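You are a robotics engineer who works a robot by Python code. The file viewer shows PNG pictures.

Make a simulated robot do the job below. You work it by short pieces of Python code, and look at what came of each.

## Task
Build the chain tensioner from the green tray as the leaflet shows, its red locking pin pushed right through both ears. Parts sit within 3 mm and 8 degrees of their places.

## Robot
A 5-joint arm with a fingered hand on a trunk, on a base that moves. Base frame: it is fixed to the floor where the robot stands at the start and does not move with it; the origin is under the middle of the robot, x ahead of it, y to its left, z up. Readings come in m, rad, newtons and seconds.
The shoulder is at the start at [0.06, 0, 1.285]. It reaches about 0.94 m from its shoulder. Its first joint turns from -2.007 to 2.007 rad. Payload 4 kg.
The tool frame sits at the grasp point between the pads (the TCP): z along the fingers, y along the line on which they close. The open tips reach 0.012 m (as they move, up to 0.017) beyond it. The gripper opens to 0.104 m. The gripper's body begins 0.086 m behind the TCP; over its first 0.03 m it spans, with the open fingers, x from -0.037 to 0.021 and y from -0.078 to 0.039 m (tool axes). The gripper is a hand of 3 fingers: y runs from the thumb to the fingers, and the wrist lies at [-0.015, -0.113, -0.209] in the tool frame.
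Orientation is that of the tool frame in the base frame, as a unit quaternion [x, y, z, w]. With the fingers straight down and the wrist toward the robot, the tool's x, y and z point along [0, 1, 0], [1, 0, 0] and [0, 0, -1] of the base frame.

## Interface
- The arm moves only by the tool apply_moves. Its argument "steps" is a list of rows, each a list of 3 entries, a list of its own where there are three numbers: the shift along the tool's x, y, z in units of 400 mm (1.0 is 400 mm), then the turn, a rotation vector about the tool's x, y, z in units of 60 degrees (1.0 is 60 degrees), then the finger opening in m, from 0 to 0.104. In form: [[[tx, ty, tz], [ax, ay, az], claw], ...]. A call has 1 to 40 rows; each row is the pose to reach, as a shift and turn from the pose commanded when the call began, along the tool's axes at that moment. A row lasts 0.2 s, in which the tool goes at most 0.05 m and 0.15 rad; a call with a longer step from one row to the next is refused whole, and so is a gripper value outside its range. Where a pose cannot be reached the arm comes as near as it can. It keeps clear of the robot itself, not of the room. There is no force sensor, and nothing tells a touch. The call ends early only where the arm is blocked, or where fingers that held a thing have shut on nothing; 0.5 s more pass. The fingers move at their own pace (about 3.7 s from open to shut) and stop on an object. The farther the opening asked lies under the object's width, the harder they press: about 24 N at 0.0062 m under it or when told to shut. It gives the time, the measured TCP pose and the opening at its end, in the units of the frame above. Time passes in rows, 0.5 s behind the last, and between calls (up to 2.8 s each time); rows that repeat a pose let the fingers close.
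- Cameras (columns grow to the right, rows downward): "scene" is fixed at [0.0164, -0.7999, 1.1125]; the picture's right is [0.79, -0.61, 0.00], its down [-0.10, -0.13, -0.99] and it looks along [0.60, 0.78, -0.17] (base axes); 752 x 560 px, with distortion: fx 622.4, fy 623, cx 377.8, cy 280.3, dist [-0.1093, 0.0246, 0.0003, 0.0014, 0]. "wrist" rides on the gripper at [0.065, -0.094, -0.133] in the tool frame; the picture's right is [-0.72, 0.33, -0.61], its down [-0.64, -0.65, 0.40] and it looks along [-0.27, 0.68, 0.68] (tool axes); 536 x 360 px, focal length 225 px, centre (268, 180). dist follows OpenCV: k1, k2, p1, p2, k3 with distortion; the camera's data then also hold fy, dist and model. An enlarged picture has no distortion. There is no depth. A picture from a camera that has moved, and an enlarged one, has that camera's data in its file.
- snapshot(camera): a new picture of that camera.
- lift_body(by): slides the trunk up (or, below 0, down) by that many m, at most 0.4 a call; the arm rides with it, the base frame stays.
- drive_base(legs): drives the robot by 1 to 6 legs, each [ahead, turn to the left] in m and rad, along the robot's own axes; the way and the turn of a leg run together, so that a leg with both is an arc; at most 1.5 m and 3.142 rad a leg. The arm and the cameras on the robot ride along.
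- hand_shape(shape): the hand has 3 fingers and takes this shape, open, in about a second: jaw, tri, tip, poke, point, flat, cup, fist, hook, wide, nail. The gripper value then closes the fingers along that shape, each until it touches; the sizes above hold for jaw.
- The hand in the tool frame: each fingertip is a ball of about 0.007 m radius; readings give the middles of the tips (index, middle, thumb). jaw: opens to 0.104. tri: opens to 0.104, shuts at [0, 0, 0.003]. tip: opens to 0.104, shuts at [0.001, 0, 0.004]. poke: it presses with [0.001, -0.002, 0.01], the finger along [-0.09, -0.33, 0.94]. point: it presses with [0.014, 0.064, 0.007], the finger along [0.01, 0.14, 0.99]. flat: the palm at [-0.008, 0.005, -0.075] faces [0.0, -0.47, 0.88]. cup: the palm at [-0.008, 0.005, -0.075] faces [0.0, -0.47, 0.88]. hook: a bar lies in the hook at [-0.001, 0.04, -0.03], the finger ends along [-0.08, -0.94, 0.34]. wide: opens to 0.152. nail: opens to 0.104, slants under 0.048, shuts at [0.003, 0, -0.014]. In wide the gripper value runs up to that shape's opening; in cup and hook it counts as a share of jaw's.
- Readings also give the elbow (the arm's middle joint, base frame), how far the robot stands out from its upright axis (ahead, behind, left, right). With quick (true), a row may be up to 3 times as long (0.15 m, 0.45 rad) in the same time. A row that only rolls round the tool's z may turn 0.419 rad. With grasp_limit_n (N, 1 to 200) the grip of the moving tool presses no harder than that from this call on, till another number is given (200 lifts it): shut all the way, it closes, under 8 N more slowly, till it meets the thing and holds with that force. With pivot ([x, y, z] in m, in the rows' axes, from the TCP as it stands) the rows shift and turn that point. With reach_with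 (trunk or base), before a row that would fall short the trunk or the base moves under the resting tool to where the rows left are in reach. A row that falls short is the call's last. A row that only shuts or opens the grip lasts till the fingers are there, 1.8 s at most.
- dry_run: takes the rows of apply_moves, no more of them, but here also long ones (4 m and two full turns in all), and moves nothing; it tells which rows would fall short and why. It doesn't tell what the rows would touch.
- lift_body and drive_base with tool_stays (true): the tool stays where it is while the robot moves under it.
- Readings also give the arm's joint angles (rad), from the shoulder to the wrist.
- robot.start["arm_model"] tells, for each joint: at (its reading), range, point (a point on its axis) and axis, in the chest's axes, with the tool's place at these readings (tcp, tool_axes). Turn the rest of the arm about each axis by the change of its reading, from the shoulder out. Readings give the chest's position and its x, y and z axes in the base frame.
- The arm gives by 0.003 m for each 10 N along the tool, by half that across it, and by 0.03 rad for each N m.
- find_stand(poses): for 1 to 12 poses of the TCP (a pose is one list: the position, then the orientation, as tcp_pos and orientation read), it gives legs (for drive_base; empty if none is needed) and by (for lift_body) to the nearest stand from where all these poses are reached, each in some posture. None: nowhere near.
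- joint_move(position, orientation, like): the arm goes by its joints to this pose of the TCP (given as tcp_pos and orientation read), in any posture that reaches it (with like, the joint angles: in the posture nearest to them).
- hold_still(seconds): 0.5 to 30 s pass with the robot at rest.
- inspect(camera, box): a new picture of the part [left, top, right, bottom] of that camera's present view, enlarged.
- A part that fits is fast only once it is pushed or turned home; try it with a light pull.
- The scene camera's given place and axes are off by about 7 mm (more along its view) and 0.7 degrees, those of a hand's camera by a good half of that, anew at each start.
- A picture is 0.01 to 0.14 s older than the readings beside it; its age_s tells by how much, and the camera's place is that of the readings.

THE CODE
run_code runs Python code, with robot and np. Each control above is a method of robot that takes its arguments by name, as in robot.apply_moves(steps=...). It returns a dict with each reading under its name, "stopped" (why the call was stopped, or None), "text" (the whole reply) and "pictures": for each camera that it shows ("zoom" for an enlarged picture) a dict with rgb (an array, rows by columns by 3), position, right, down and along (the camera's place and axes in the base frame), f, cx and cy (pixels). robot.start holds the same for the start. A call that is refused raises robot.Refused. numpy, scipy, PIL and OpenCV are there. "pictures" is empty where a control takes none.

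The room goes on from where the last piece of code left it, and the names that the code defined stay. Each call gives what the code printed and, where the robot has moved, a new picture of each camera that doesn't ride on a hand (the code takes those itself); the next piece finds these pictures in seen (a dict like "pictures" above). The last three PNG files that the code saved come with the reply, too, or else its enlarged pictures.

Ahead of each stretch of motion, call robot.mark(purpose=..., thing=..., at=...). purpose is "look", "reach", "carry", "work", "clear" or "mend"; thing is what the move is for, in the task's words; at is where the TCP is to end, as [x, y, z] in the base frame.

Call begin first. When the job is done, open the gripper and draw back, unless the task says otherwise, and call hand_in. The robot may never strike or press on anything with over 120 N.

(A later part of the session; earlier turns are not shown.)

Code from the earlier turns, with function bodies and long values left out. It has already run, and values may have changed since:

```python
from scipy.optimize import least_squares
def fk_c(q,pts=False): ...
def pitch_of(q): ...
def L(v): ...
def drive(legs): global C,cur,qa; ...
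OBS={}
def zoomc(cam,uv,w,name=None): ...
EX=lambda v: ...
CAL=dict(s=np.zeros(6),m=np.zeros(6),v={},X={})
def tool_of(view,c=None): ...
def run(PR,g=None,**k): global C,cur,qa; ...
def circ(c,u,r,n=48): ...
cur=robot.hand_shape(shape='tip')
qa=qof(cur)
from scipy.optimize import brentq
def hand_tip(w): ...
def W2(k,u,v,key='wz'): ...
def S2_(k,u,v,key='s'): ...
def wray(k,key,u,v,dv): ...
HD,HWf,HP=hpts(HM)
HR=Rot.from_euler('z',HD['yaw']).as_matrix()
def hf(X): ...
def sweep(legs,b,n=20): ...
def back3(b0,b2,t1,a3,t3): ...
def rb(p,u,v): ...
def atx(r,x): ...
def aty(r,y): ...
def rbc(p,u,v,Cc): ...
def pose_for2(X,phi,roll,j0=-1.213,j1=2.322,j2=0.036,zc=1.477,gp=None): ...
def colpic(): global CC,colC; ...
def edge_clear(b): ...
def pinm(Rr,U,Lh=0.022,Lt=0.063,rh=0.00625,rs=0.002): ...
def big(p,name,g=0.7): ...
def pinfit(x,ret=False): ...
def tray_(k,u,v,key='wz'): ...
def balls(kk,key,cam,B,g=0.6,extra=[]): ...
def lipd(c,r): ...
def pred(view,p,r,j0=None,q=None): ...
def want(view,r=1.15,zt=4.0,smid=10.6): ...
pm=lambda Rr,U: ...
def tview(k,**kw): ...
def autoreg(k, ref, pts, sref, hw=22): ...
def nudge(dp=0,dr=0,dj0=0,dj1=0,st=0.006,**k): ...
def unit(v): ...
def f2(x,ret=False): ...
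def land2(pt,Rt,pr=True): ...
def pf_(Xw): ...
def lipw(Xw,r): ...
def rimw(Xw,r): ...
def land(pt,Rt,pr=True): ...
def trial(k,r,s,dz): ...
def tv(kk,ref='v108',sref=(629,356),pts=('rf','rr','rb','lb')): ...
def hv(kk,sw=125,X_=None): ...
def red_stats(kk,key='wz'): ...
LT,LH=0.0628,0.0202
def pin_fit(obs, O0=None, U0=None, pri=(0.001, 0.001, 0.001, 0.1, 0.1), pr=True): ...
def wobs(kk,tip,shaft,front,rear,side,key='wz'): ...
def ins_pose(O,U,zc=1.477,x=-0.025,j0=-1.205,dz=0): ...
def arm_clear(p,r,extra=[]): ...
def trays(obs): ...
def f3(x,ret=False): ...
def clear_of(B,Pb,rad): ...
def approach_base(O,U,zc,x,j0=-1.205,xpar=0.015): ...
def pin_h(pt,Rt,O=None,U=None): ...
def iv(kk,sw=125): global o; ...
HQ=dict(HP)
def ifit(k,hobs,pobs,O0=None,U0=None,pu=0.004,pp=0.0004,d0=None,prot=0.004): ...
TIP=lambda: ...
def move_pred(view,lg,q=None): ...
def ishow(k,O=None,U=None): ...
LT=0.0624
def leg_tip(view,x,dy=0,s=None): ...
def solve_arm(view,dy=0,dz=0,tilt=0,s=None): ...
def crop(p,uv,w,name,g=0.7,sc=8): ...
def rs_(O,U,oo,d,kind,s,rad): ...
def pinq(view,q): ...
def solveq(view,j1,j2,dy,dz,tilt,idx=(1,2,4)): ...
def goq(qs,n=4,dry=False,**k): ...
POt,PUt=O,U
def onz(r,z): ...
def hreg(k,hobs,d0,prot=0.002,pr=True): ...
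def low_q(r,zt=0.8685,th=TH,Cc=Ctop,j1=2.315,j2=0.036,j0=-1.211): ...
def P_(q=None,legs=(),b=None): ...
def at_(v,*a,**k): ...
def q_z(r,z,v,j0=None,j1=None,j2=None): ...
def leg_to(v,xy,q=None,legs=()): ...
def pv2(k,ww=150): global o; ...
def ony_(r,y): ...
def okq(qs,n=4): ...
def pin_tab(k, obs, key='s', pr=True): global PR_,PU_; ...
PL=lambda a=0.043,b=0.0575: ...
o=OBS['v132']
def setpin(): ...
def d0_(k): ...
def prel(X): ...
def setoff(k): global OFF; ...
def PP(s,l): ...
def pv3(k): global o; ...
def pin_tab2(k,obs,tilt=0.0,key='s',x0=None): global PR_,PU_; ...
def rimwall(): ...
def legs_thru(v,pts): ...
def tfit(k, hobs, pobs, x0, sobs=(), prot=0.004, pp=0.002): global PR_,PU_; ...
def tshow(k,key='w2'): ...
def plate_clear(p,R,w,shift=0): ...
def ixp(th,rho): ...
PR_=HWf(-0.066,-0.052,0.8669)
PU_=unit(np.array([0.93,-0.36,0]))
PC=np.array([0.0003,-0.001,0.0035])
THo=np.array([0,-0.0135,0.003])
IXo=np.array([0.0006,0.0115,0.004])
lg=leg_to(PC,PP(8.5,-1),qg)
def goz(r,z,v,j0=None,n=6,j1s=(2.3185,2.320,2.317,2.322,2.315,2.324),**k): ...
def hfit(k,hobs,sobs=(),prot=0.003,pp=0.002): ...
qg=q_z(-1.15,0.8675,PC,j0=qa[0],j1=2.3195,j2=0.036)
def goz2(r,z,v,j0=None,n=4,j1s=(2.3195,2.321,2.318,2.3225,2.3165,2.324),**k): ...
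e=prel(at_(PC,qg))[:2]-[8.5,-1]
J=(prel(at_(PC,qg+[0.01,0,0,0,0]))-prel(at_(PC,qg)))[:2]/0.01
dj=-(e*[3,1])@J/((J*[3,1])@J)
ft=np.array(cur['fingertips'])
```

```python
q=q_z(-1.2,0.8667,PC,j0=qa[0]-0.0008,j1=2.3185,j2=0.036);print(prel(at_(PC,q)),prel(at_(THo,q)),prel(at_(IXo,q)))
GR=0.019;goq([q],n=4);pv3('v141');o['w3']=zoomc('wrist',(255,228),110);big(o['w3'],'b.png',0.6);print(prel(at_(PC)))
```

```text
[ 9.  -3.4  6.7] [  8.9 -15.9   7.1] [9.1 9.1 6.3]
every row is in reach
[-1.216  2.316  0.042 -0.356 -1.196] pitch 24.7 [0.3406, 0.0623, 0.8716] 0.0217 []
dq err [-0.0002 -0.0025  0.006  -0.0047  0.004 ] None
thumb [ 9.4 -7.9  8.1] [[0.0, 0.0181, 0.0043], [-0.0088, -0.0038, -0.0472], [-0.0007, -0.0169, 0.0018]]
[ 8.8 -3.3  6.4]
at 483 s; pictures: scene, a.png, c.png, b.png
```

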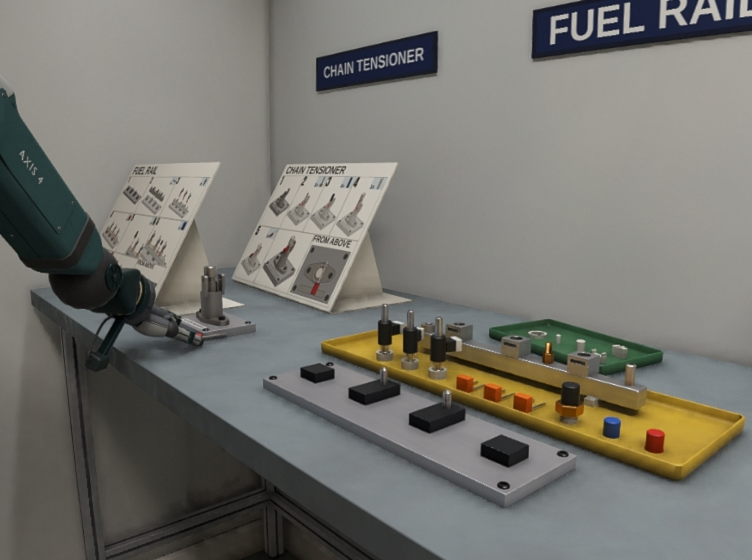

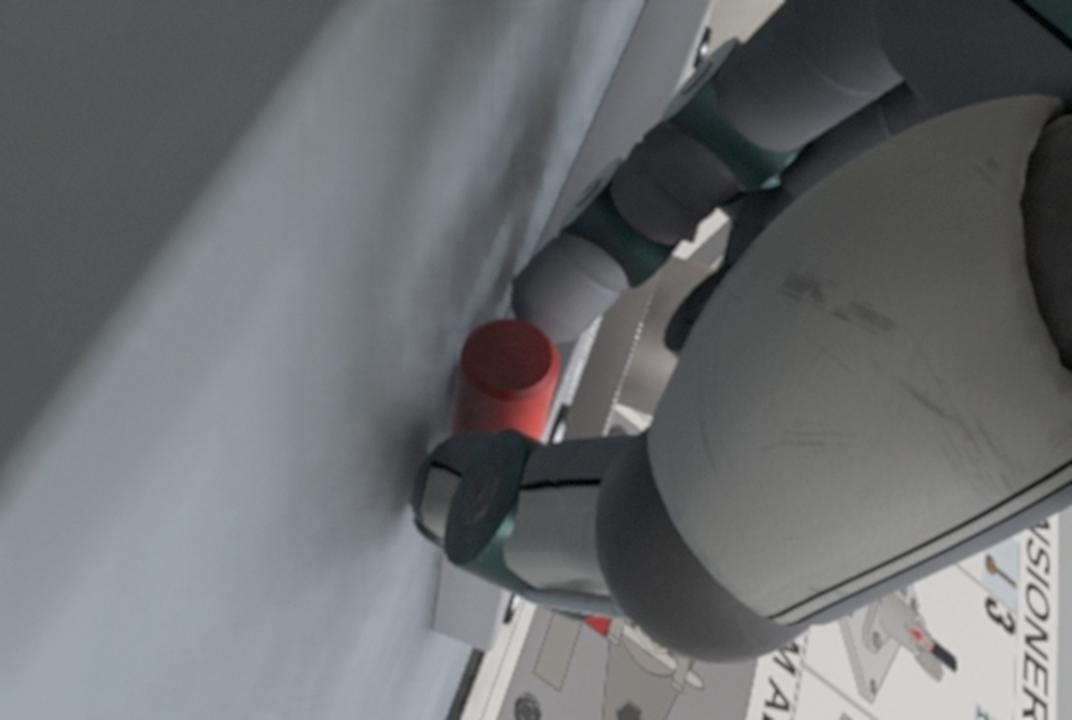

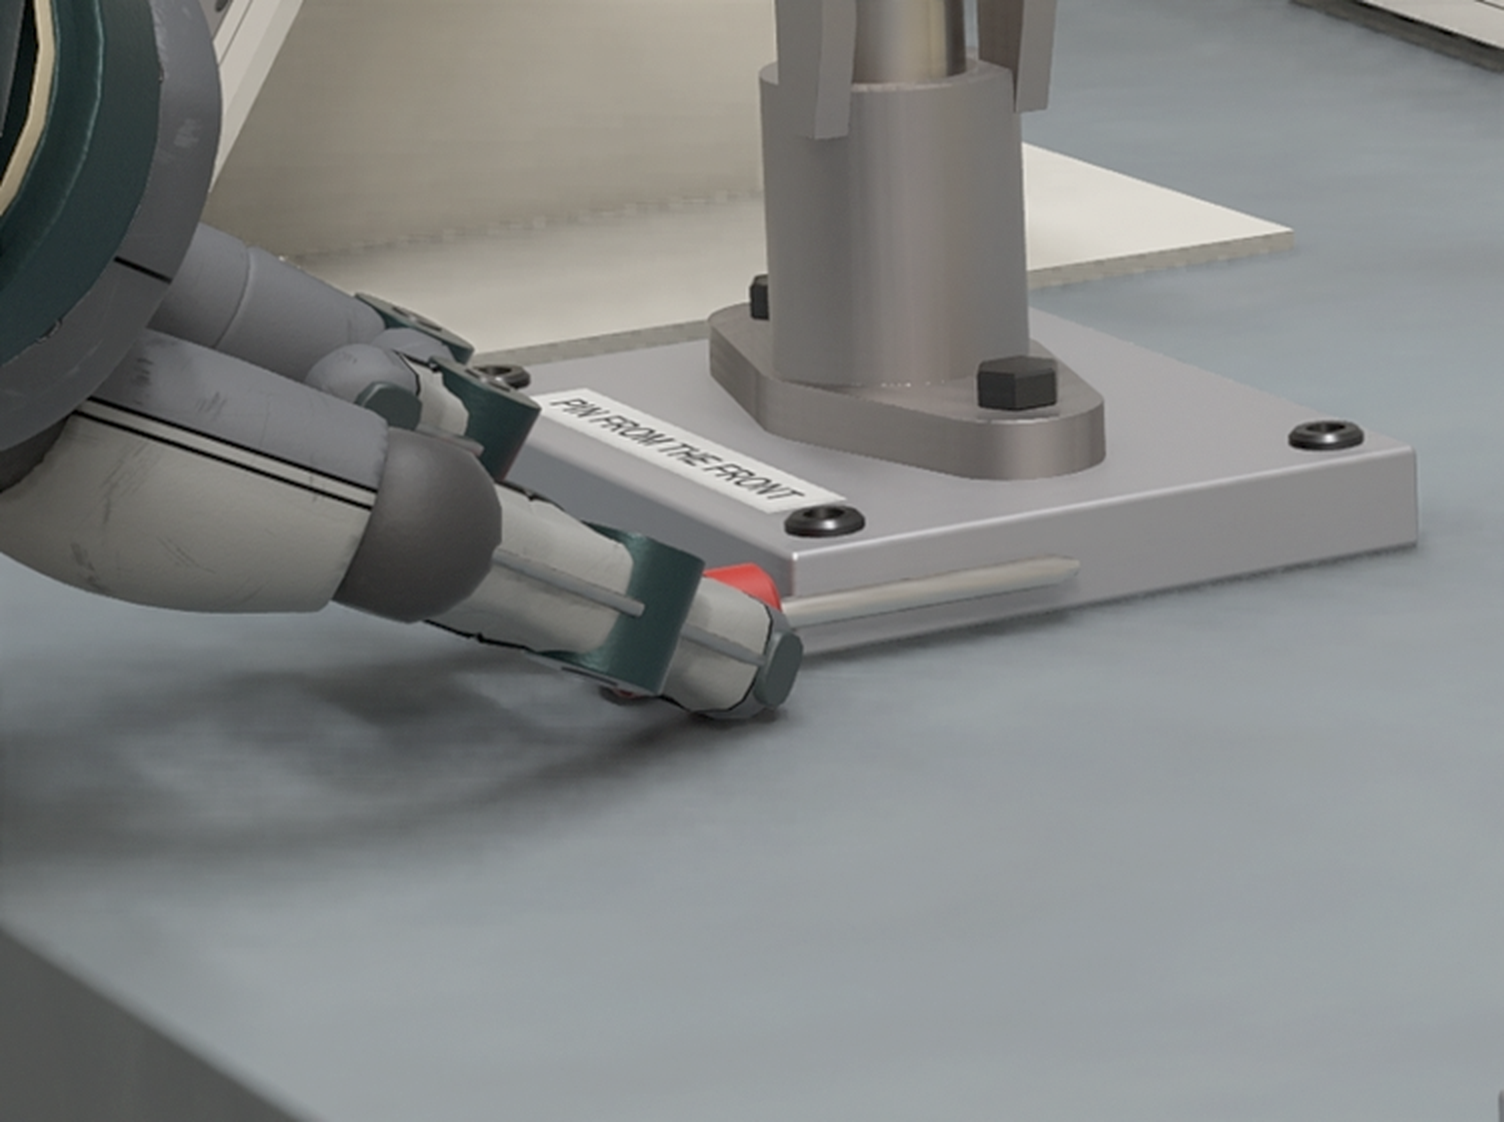

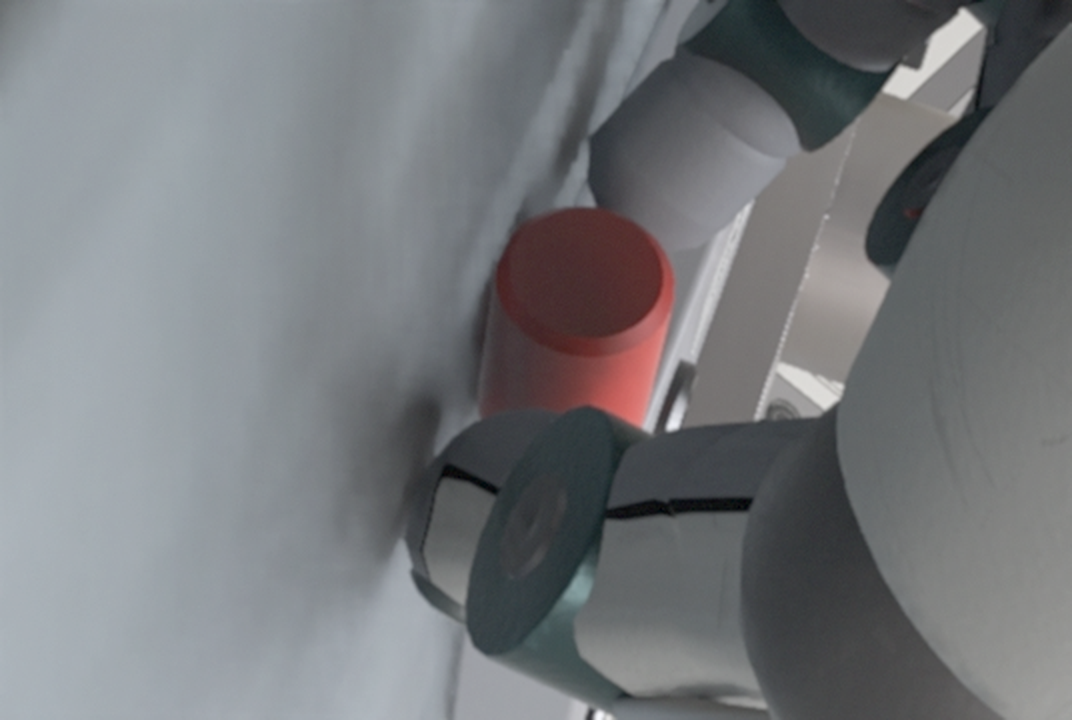

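```python
ft=np.array(cur['fingertips'])
hfit('v141',[('rear','w3',585,273),('FR','w3',680,411),('RRb','w2',433,630),('RRt','w2',485,651),('FL','w2',704,49),('RR','w2',513,605)],[(ft[2],738,655)])
print(prel(at_(PC)),'thumb',prel(at_(ft[2])),'index',prel(at_(ft[0])),prel(at_(THo)),prel(at_(IXo)))
# direct check in the wrist picture: pin axis against the line through the fingertip centres
pt,Rt=tool_of('v141');oo,dd=W2('v141',585,273,'w3');Xr=oo+unit(dd)*np.linalg.norm(PR_-oo);print('rear by wrist',prel(Xr))
balls('v141','w3','w',[list(THo)+[0.0075],list(IXo)+[0.0062],list(ft[2])+[0.0075],list(ft[0])+[0.0062]],extra=[circ(Xr+PU_*0.009,PU_,0.0069),np.array([pt+Rt@THo,pt+Rt@IXo]),np.array([Xr,Xr+PU_*0.009])]).save('b.png')
```

```text
dd [-0.0006  0.0011  0.0012 -0.0003 -0.0059  0.0045] res [-0.  -0.  -0.5  0.3 -0.3  0.9  0.3 -0.7 -0.  -0.5  1.2 -0.4  0.1 -0.1 -0.3 -0.1  0.2 -0.  -0.4  0.  -0.4]
OFF [-0.0001 -0.0031 -0.002  -0.0005  0.0039 -0.0017] vs reading [ 0.0015 -0.0024 -0.0018]
[ 8.3 -2.2  7.7] thumb [  7.6 -18.1   9.2] index [ 8.8 16.9  7.7] [  8.2 -14.7   8. ] [ 8.3 10.3  7.3]
rear by wrist [ 0.3 -0.4  6.9]
at 483 s; pictures: b.png
```

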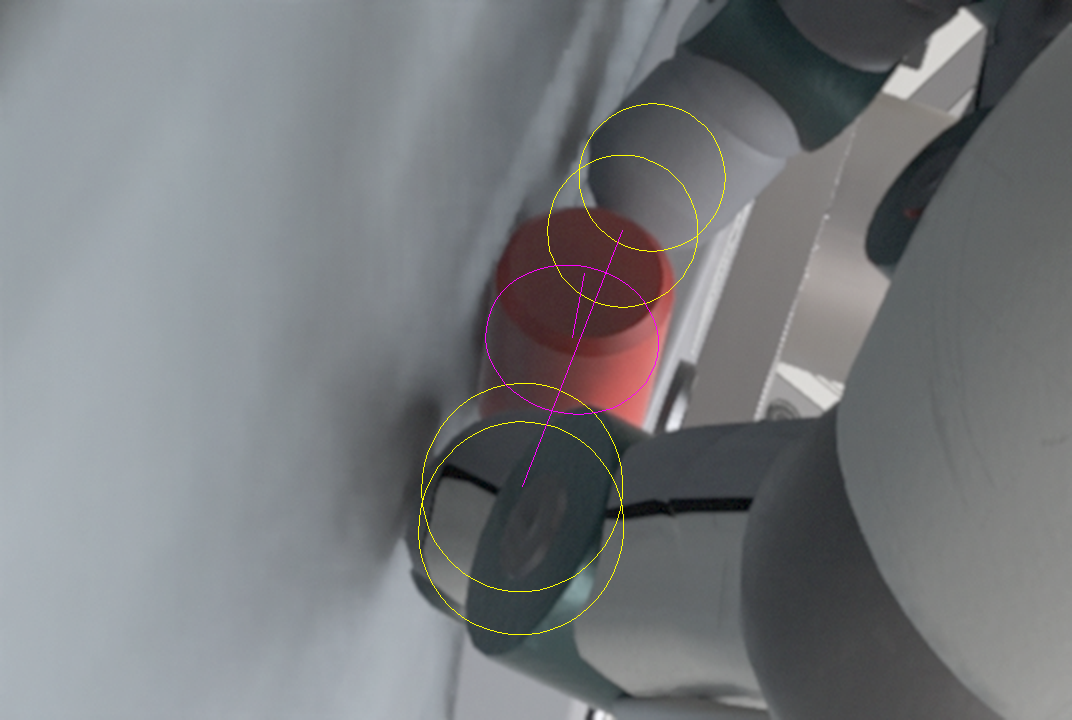

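```python
q=q_z(-1.205,at_(PC)[2]-0.0009,PC,j1=qa[1]+0.0008,j2=qa[2]-0.001)
PRq=[fk_c(qa+(q-qa)*t) for t in (0.5,1,1,1)];gs=[0.019,0.019,0,0];GR=0.0
run(PRq,gs,grasp_limit_n=6);print(cur['stopped'],cur['clock'])
pv3('v142');o['w3']=zoomc('wrist',(255,228),110);big(o['w3'],'b.png',0.6)
```

```text
[-1.216  2.318  0.042 -0.349 -1.206] pitch 25.2 [0.3391, 0.0616, 0.8693] 0.0156 []
None 484.4
thumb [ 7.7 -8.3  6.9] [[0.001, 0.0135, 0.0031], [-0.0091, -0.0046, -0.0536], [0.0, -0.0135, 0.0033]]
at 484 s; pictures: scene, a.png, c.png, b.png
```

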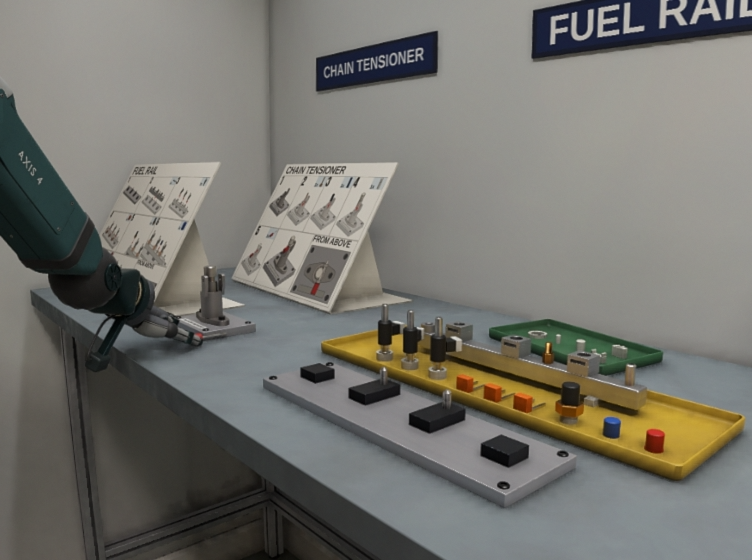

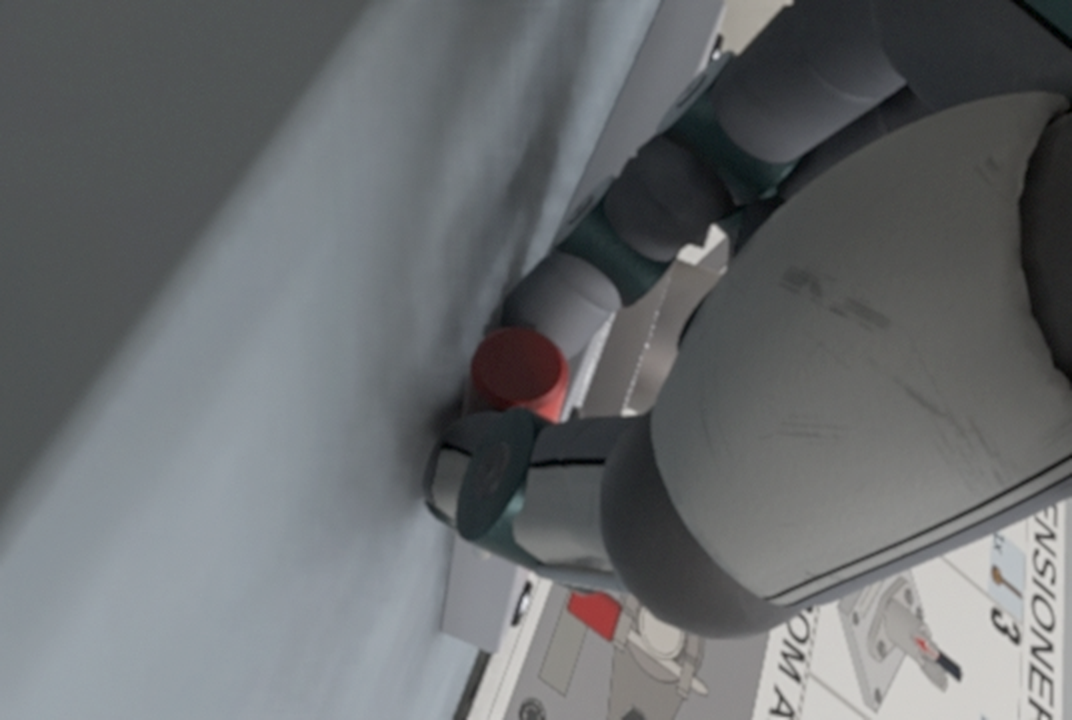

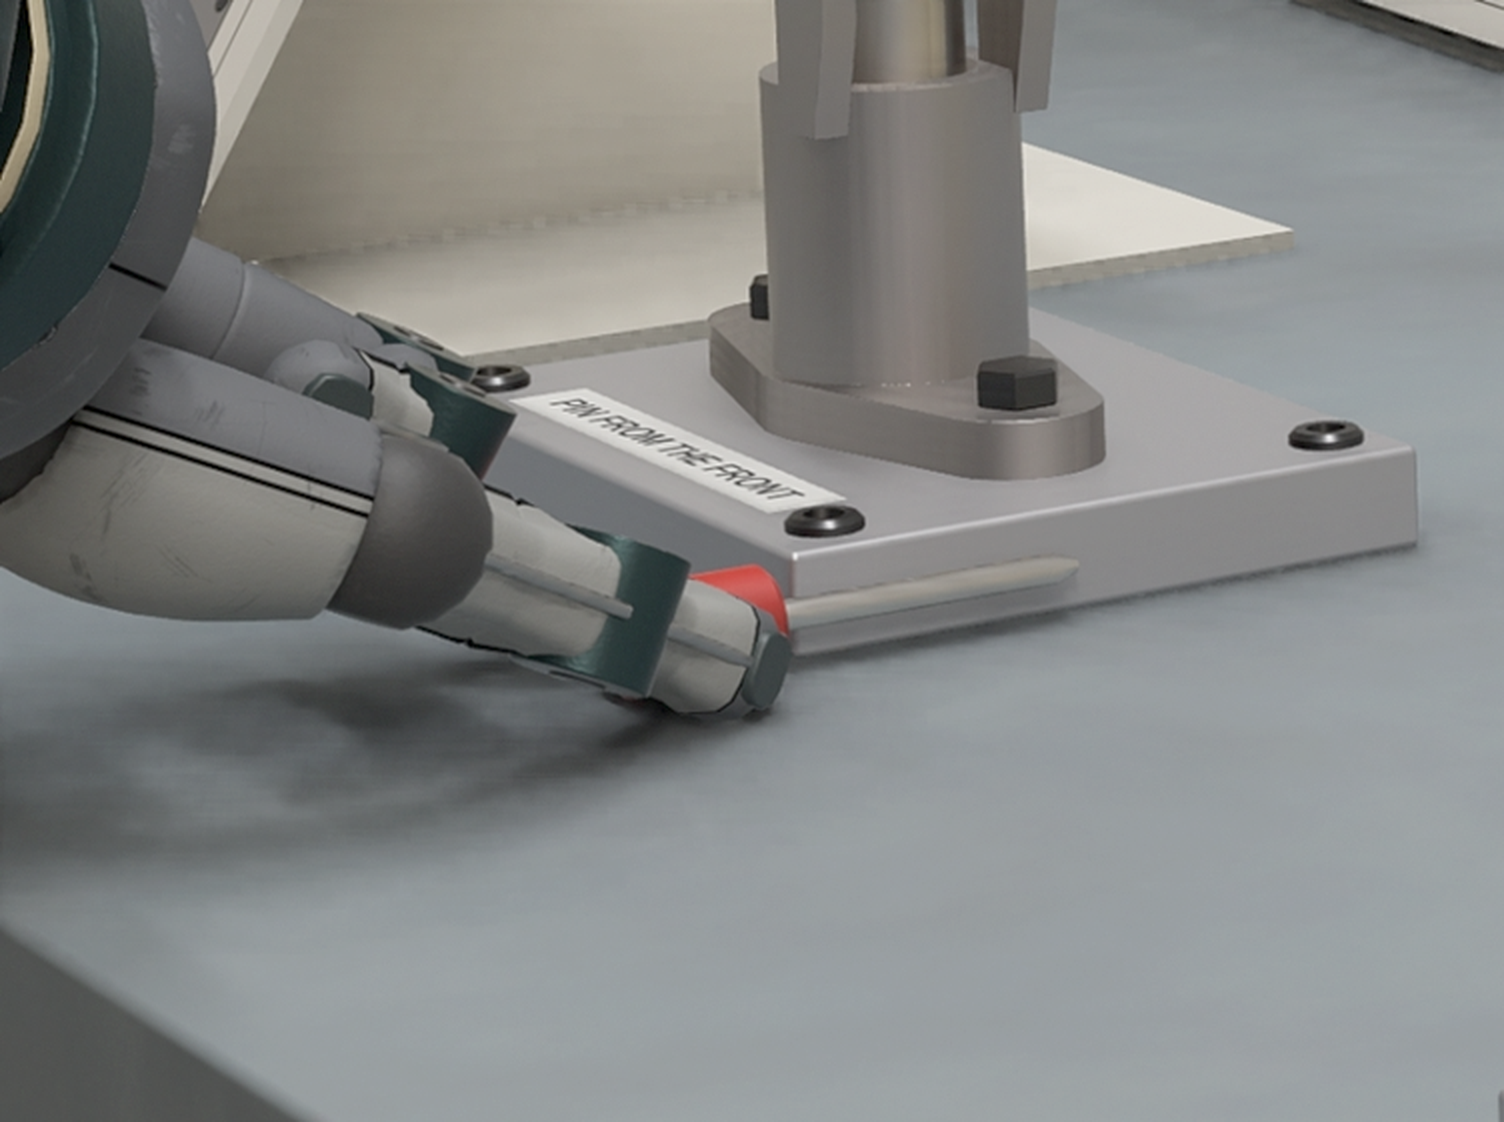

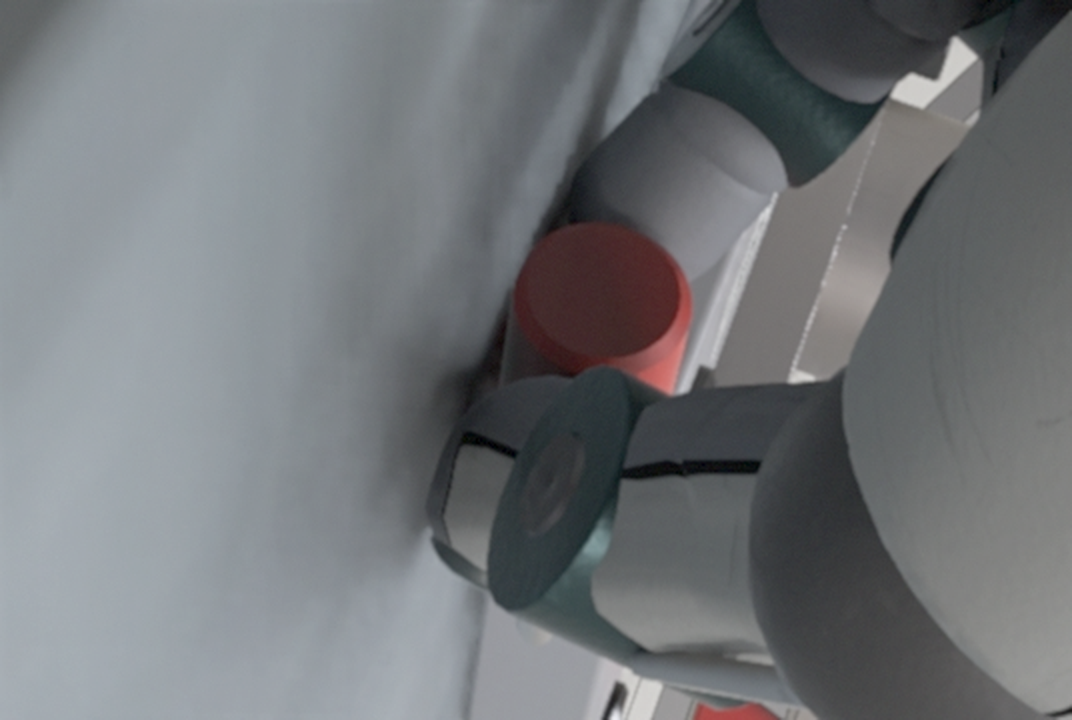

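```python
pv3('v142');o['w3']=zoomc('wrist',(255,228),110);big(o['w3'],'b.png',0.6)
Pax=unit(np.array([0.02,1,0.035]));e1=unit(np.cross(Pax,[0,0,1.]));e3=np.cross(e1,Pax)
Ua=lambda a:-np.sin(np.radians(a))*e1+np.cos(np.radians(a))*e3
def ins_q(Ut,Pt=PC,j0=-1.21,z=0.94225,tilt=0):
    r=brentq(lambda r:(P_(q_z(r,z,Pt,j0,2.3185,0.036))[1]@Ut)[2]-np.sin(np.radians(tilt)),-1.2,0.6);return q_z(r,z,Pt,j0,2.3185,0.036)
def hous_clear(p,R,w=0.011):
    H=hand_tip(w)[:63];X=np.array([hf(p+R@h[:3]) for h in H]);rr=np.hypot(X[:,0],X[:,1])
    cyl_=lambda r,zt:np.hypot(np.maximum(rr-r,0),np.maximum(X[:,2]-zt,0))
    d=np.abs(np.c_[np.abs(X[:,0]),X[:,1:]]-[0.0145,-0.0092,0.933])-[0.0024,0.0068,0.016];de=np.linalg.norm(np.maximum(d,0),axis=1)
    d=np.minimum(np.minimum(cyl_(0.0169,0.923),cyl_(0.0098,0.9622)),de)-H[:,3];return [round(float(d[i:i+21].min())*1e3,1) for i in (0,21,42)]
for a in [33,45,55,60,64,68,75]:
    Ut=Ua(a);q=ins_q(Ut);p,R=P_(q,b=(0,0,0));u=R@Ut;az=np.arctan2(u[1],u[0]);h=0.0666-az;b=np.r_[(HWf(-0.029,-0.00925,0.94)-at_(PC,q,b=(0,0,h)))[:2],h]
    p,R=P_(q,b=b);print(a,'roll %.2f pitch %.1f az in base %.1f'%(q[4],np.degrees(pitch_of(q)),np.degrees(az)),b.round(3),'P',(R@Pax@HR).round(2),'clear',hous_clear(p,R),'cam',hf(p+R@[0.065,-0.094,-0.133]).round(3),'edge %.3f'%edge_clear(b))
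```

```text
thumb [ 7.7 -8.3  6.9] [[0.001, 0.0135, 0.0031], [-0.0091, -0.0046, -0.0536], [0.0, -0.0135, 0.0033]]
33 roll -0.82 pitch 3.3 az in base 20.5 [-0.144 -0.44  -0.291] P [0.   0.88 0.48] clear [6.5, 34.4, 4.4] cam [-0.177 -0.102  0.911] edge 0.414
45 roll -0.58 pitch 2.5 az in base 13.2 [-0.062 -0.506 -0.164] P [0.   0.79 0.61] clear [6.3, 31.1, 4.1] cam [-0.17  -0.114  0.921] edge 0.354
55 roll -0.43 pitch 2.3 az in base 6.4 [ 0.021 -0.556 -0.044] P [0.   0.74 0.67] clear [6.2, 28.4, 4.0] cam [-0.16  -0.128  0.93 ] edge 0.290
60 roll -0.36 pitch 2.3 az in base 2.8 [ 0.067 -0.578  0.018] P [0.   0.72 0.69] clear [6.2, 27.0, 4.0] cam [-0.153 -0.136  0.934] edge 0.255
64 roll -0.30 pitch 2.4 az in base -0.2 [ 0.105 -0.594  0.07 ] P [0.   0.71 0.71] clear [6.2, 25.9, 3.9] cam [-0.147 -0.141  0.938] edge 0.224
68 roll -0.25 pitch 2.4 az in base -3.2 [ 0.145 -0.607  0.122] P [0.   0.69 0.72] clear [6.2, 24.8, 3.9] cam [-0.141 -0.147  0.941] edge 0.178
75 roll -0.16 pitch 2.6 az in base -8.5 [ 0.216 -0.626  0.214] P [0.   0.68 0.73] clear [6.3, 23.0, 3.9] cam [-0.128 -0.157  0.947] edge 0.095
at 484 s; pictures: a.png, c.png, b.png
```

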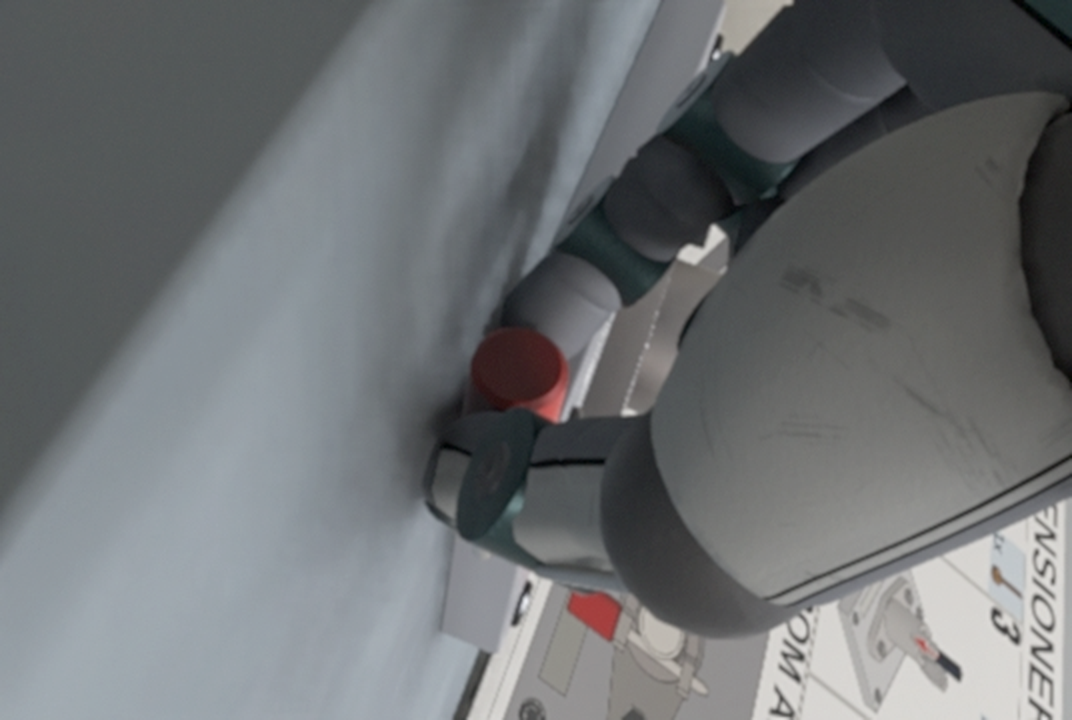

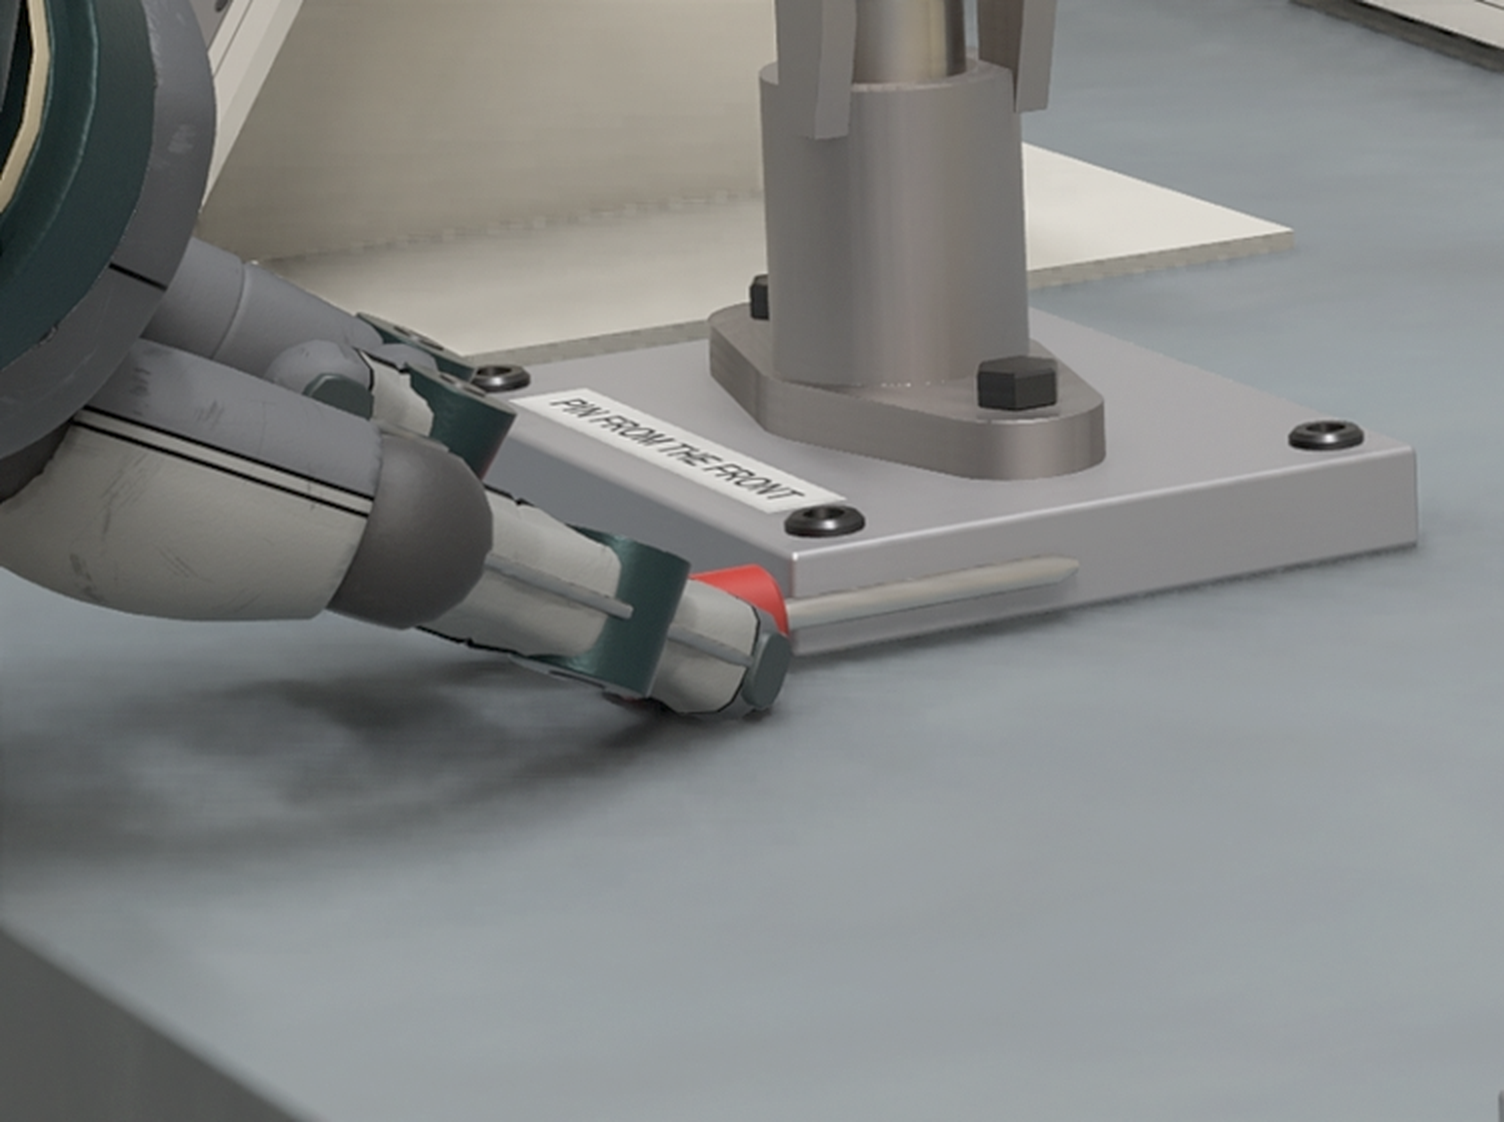

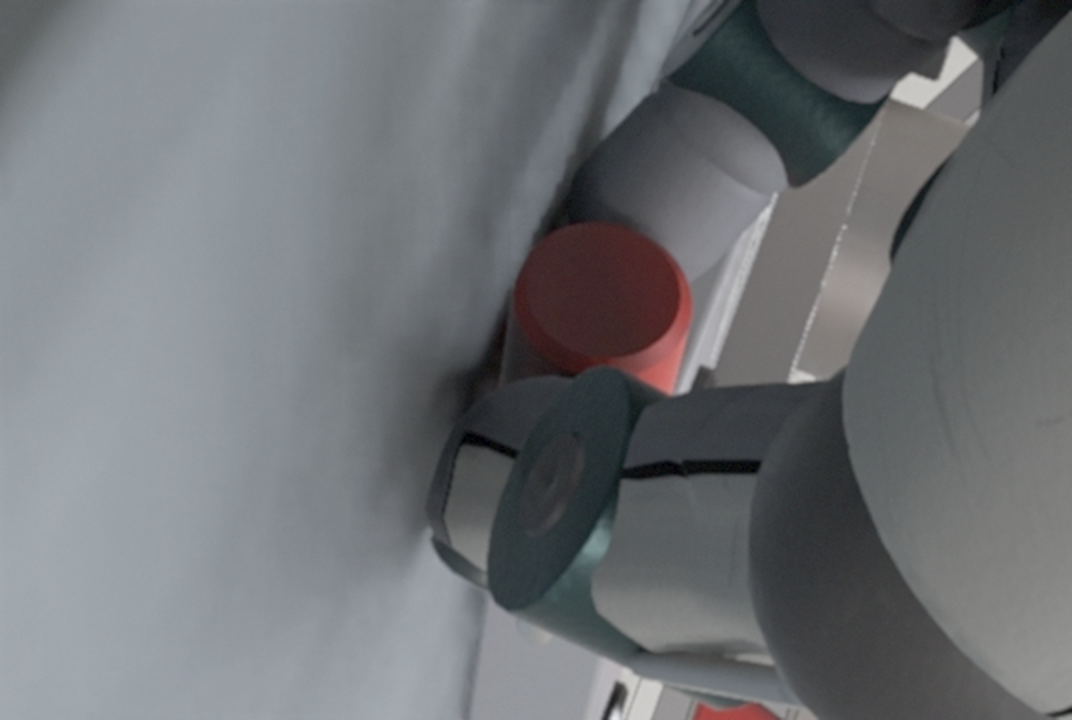

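```python
robot.mark(purpose='carry',thing='red locking pin',at=L(HWf(-0.075,-0.009,0.944)))
q1=q_z(-1.2,0.8695,PC,j0=-1.214,j1=2.3205,j2=0.037);q2=q_z(-1.15,0.875,PC,j0=-1.199,j1=2.3205,j2=0.036)
print(hf(at_(PC)),hf(at_(PC,q1)),hf(at_(PC,q2)))
goq([q1,q2],n=5);pv3('v143');o['w3']=zoomc('wrist',(255,240),110);big(o['w3'],'b.png',0.6)
```

```text
[-0.0621 -0.0638  0.8651] [-0.0594 -0.0631  0.8695] [-0.0512 -0.0682  0.875 ]
every row is in reach
[-1.201  2.323  0.028 -0.394 -1.154] pitch 22.1 [0.3508, 0.0567, 0.8797] 0.0121 []
dq err [-0.002   0.0025 -0.008   0.0049 -0.004 ] None
thumb [ 18.2 -10.8  17.7] [[0.001, 0.0105, 0.004], [-0.0091, -0.0046, -0.0536], [-0.0006, -0.0131, 0.0031]]
at 487 s; pictures: scene, a.png, c.png, b.png
```

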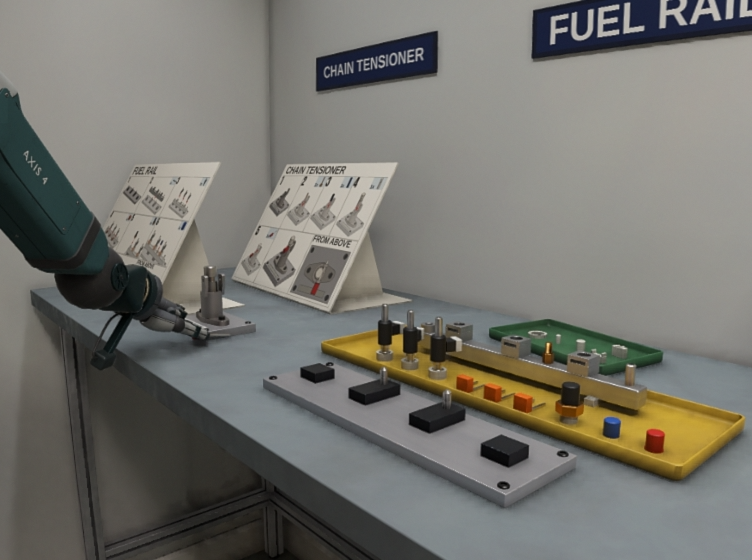

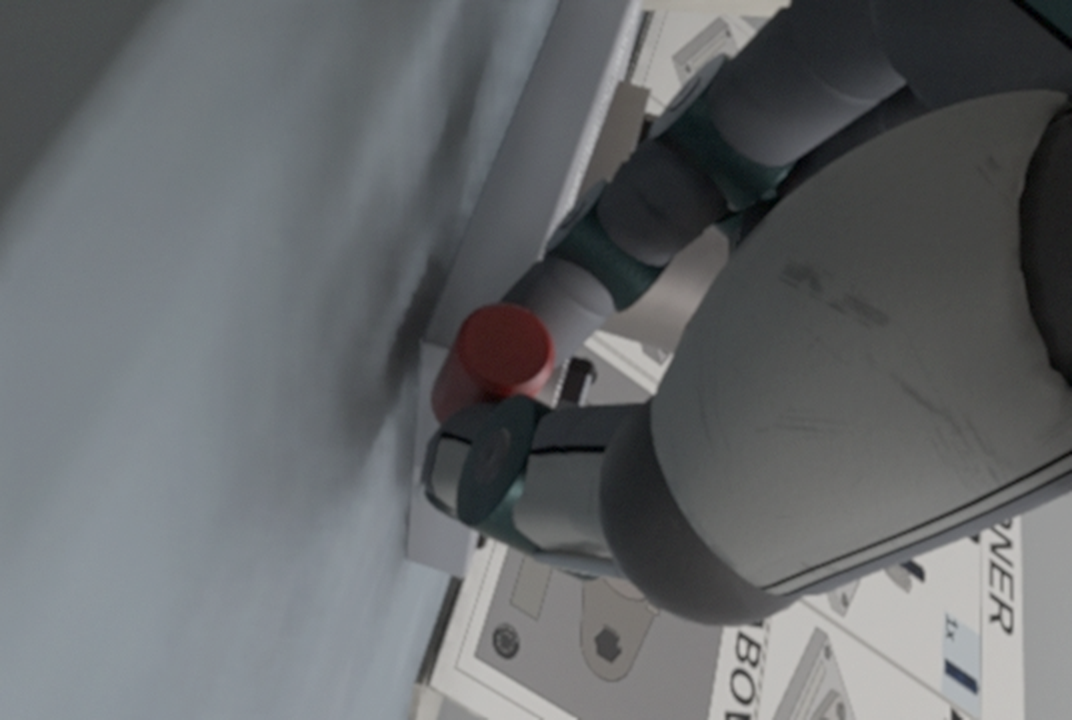

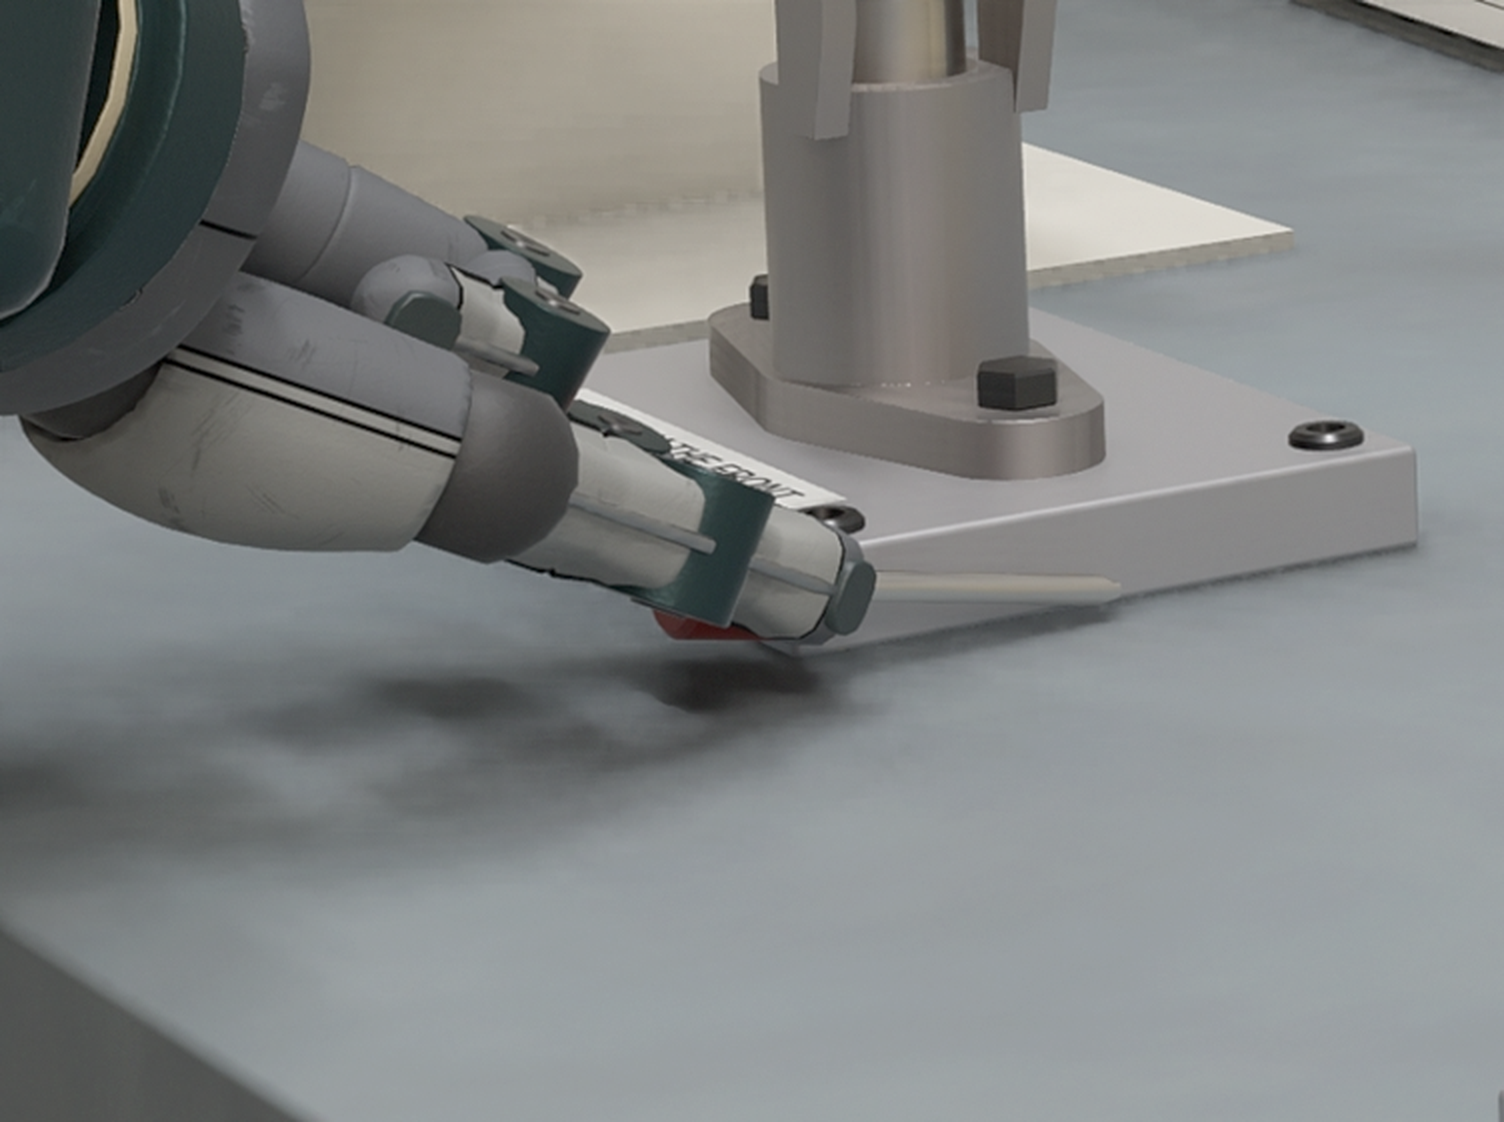

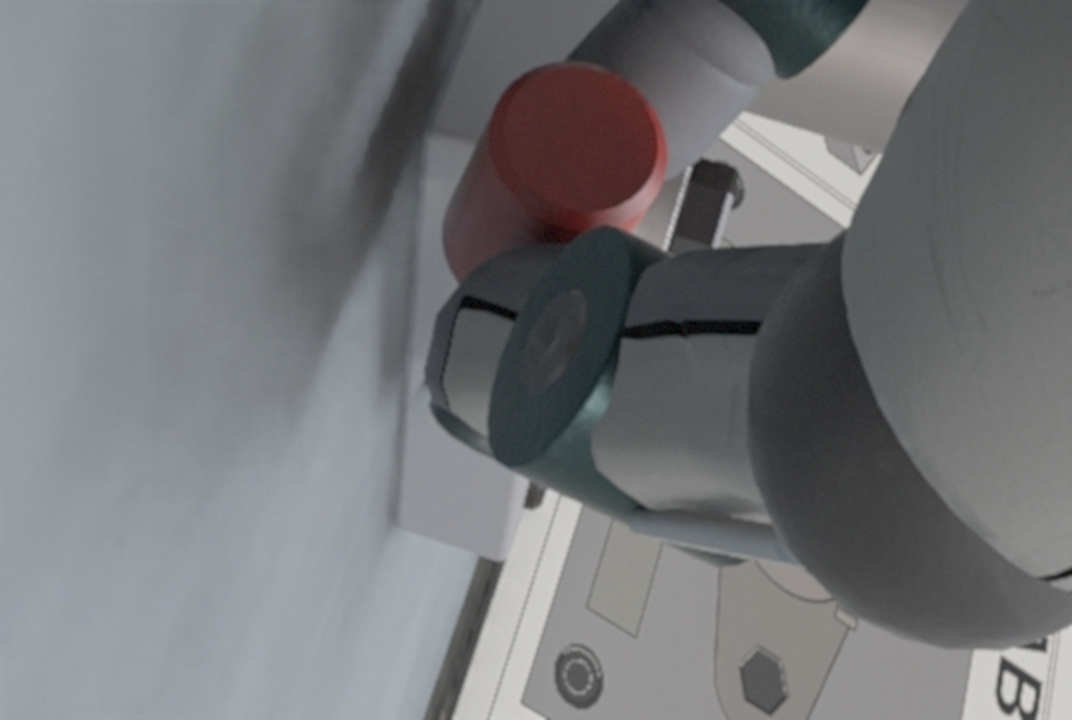

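```python
def gfit(k,hobs,pobs,O0,U0,sobs=(),prot=0.003,pp=0.002,ppin=0.004,pu=0.3,wl=1.0):
    # joint fit: hand pose and the pin in the hand
    global POt,PUt
    tool_of(k);d0=d0_(k);p0,R0=OBS[k]['nom'];e1=unit(np.cross([0,1,0],U0));e2=np.cross(U0,e1)
    def mk(x):U=unit(U0+x[9]*e1+x[10]*e2);return O0+U0*.009+x[6:9]-U*.009,U
    def f(x):
        d=x[:6];O,U=mk(x);pt,Rt=p0+d[:3],EX(d[3:])@R0;r=[]
        for n,key,u,v in hobs:oo,dd=wray(k,key,u,v,d);r+=list(np.cross(HQ[n]-oo,unit(dd))*(3 if n[0]=='h' else 1))
        for key,u,v,kind,s,rad in pobs:
            oo,dd=S2_(k,u,v,key) if key[0]=='s' else wray(k,key,u,v,d);r+=[wl*a for a in rs_(pt+Rt@O,Rt@U,oo,unit(dd),kind,s,rad)]
        for Pt,u,v in sobs:oo,dd=S2_(k,u,v);r+=list(0.4*np.cross(pt+Rt@np.array(Pt)-oo,unit(dd)))
        return np.r_[np.array(r)/0.0003,(d-d0)[:3]/pp,(d-d0)[3:]/prot,x[6:9]/ppin,x[9:]/pu]
    s=least_squares(f,np.r_[d0,np.zeros(5)],x_scale=[1e-3]*9+[0.02]*2);CAL['v'][k]=s.x[:6];POt,PUt=mk(s.x)
    print('dd',(s.x[:6]-d0).round(4),'res',(s.fun[:-11]*0.3).round(1));setoff(k);ginfo()
def ginfo():
    ft=np.array(cur['fingertips']);P=unit(ft[0]-ft[2]);n=unit(np.cross(PUt,P));m=(ft[0]+ft[2])/2
    print('U',PUt.round(3),'a %.1f skew %.1f'%(np.degrees(np.arctan2(-PUt@e1,PUt@e3)),np.degrees(np.arcsin(PUt@Pax))),'pinch s %.1f off-centre %.1f tips apart %.1f'%((m-POt)@PUt*1e3,(POt-m)@n*1e3,np.linalg.norm(ft[0]-ft[2])*1e3),'n',n.round(2),'axis pt',(POt+PUt*((m-POt)@PUt)).round(4))
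ft=np.array(cur['fingertips'])
pob=[('w3',579,138,'c',0,0),('w3',443,235,'r',LH-0.001,0.0069),('w3',470,157,'s',0,0.0069),('w3',652,205,'s',0,0.0069),('s',1119,590,'c',LT,0),('s',890,571,'s',0,0.002),('s',890,601,'s',0,0.002),('s',690,639,'s',0,0.0069),('s',755,640,'s',0,0.0069),('s',656,620,'r',0,0.006)]
gfit('v143',[('FRb','w3',424,133),('RRb','w3',398,527),('RRt','w3',503,560)],pob,PC-Ua(20)*0.009,Ua(20),[(ft[2],812,580)])
pt,Rt=tool_of('v143');e=pinm(pt+Rt@POt,Rt@PUt,LH,LT,0.0069,0.002);print(hf(pt+Rt@POt),hf(pt+Rt@(POt+PUt*LT)))
B=[list(ft[2])+[0.0075],list(ft[0])+[0.0065]];balls('v143','w3','w',B,extra=e).save('b.png');balls('v143','s','s',B,extra=e).save('c.png')
```

```text
dd [-0.0002 -0.0014 -0.0004 -0.0006  0.001  -0.0011] res [ 0.2 -0.3 -0.   0.2 -0.5  0.1 -0.2  0.5 -0.  -0.2  0.3 -0.1 -0.1  0.1  0.1 -0.1  0.  -0.  -0.  -0.2 -0.2 -0.1  0.1  0.2 -0.1 -0.2]
OFF [-0.0003 -0.0044 -0.0024 -0.0011  0.0049 -0.0029] vs reading [ 0.0008 -0.0019 -0.0017]
U [-0.357  0.079  0.931] a 21.1 skew 6.0 pinch s 11.3 off-centre -3.1 tips apart 23.7 n [-0.93  0.08 -0.36] axis pt [0.0033 0.0008 0.0046]
[-0.0634 -0.0663  0.8749] [-0.0021 -0.0641  0.8633]
at 487 s; pictures: b.png, c.png
```

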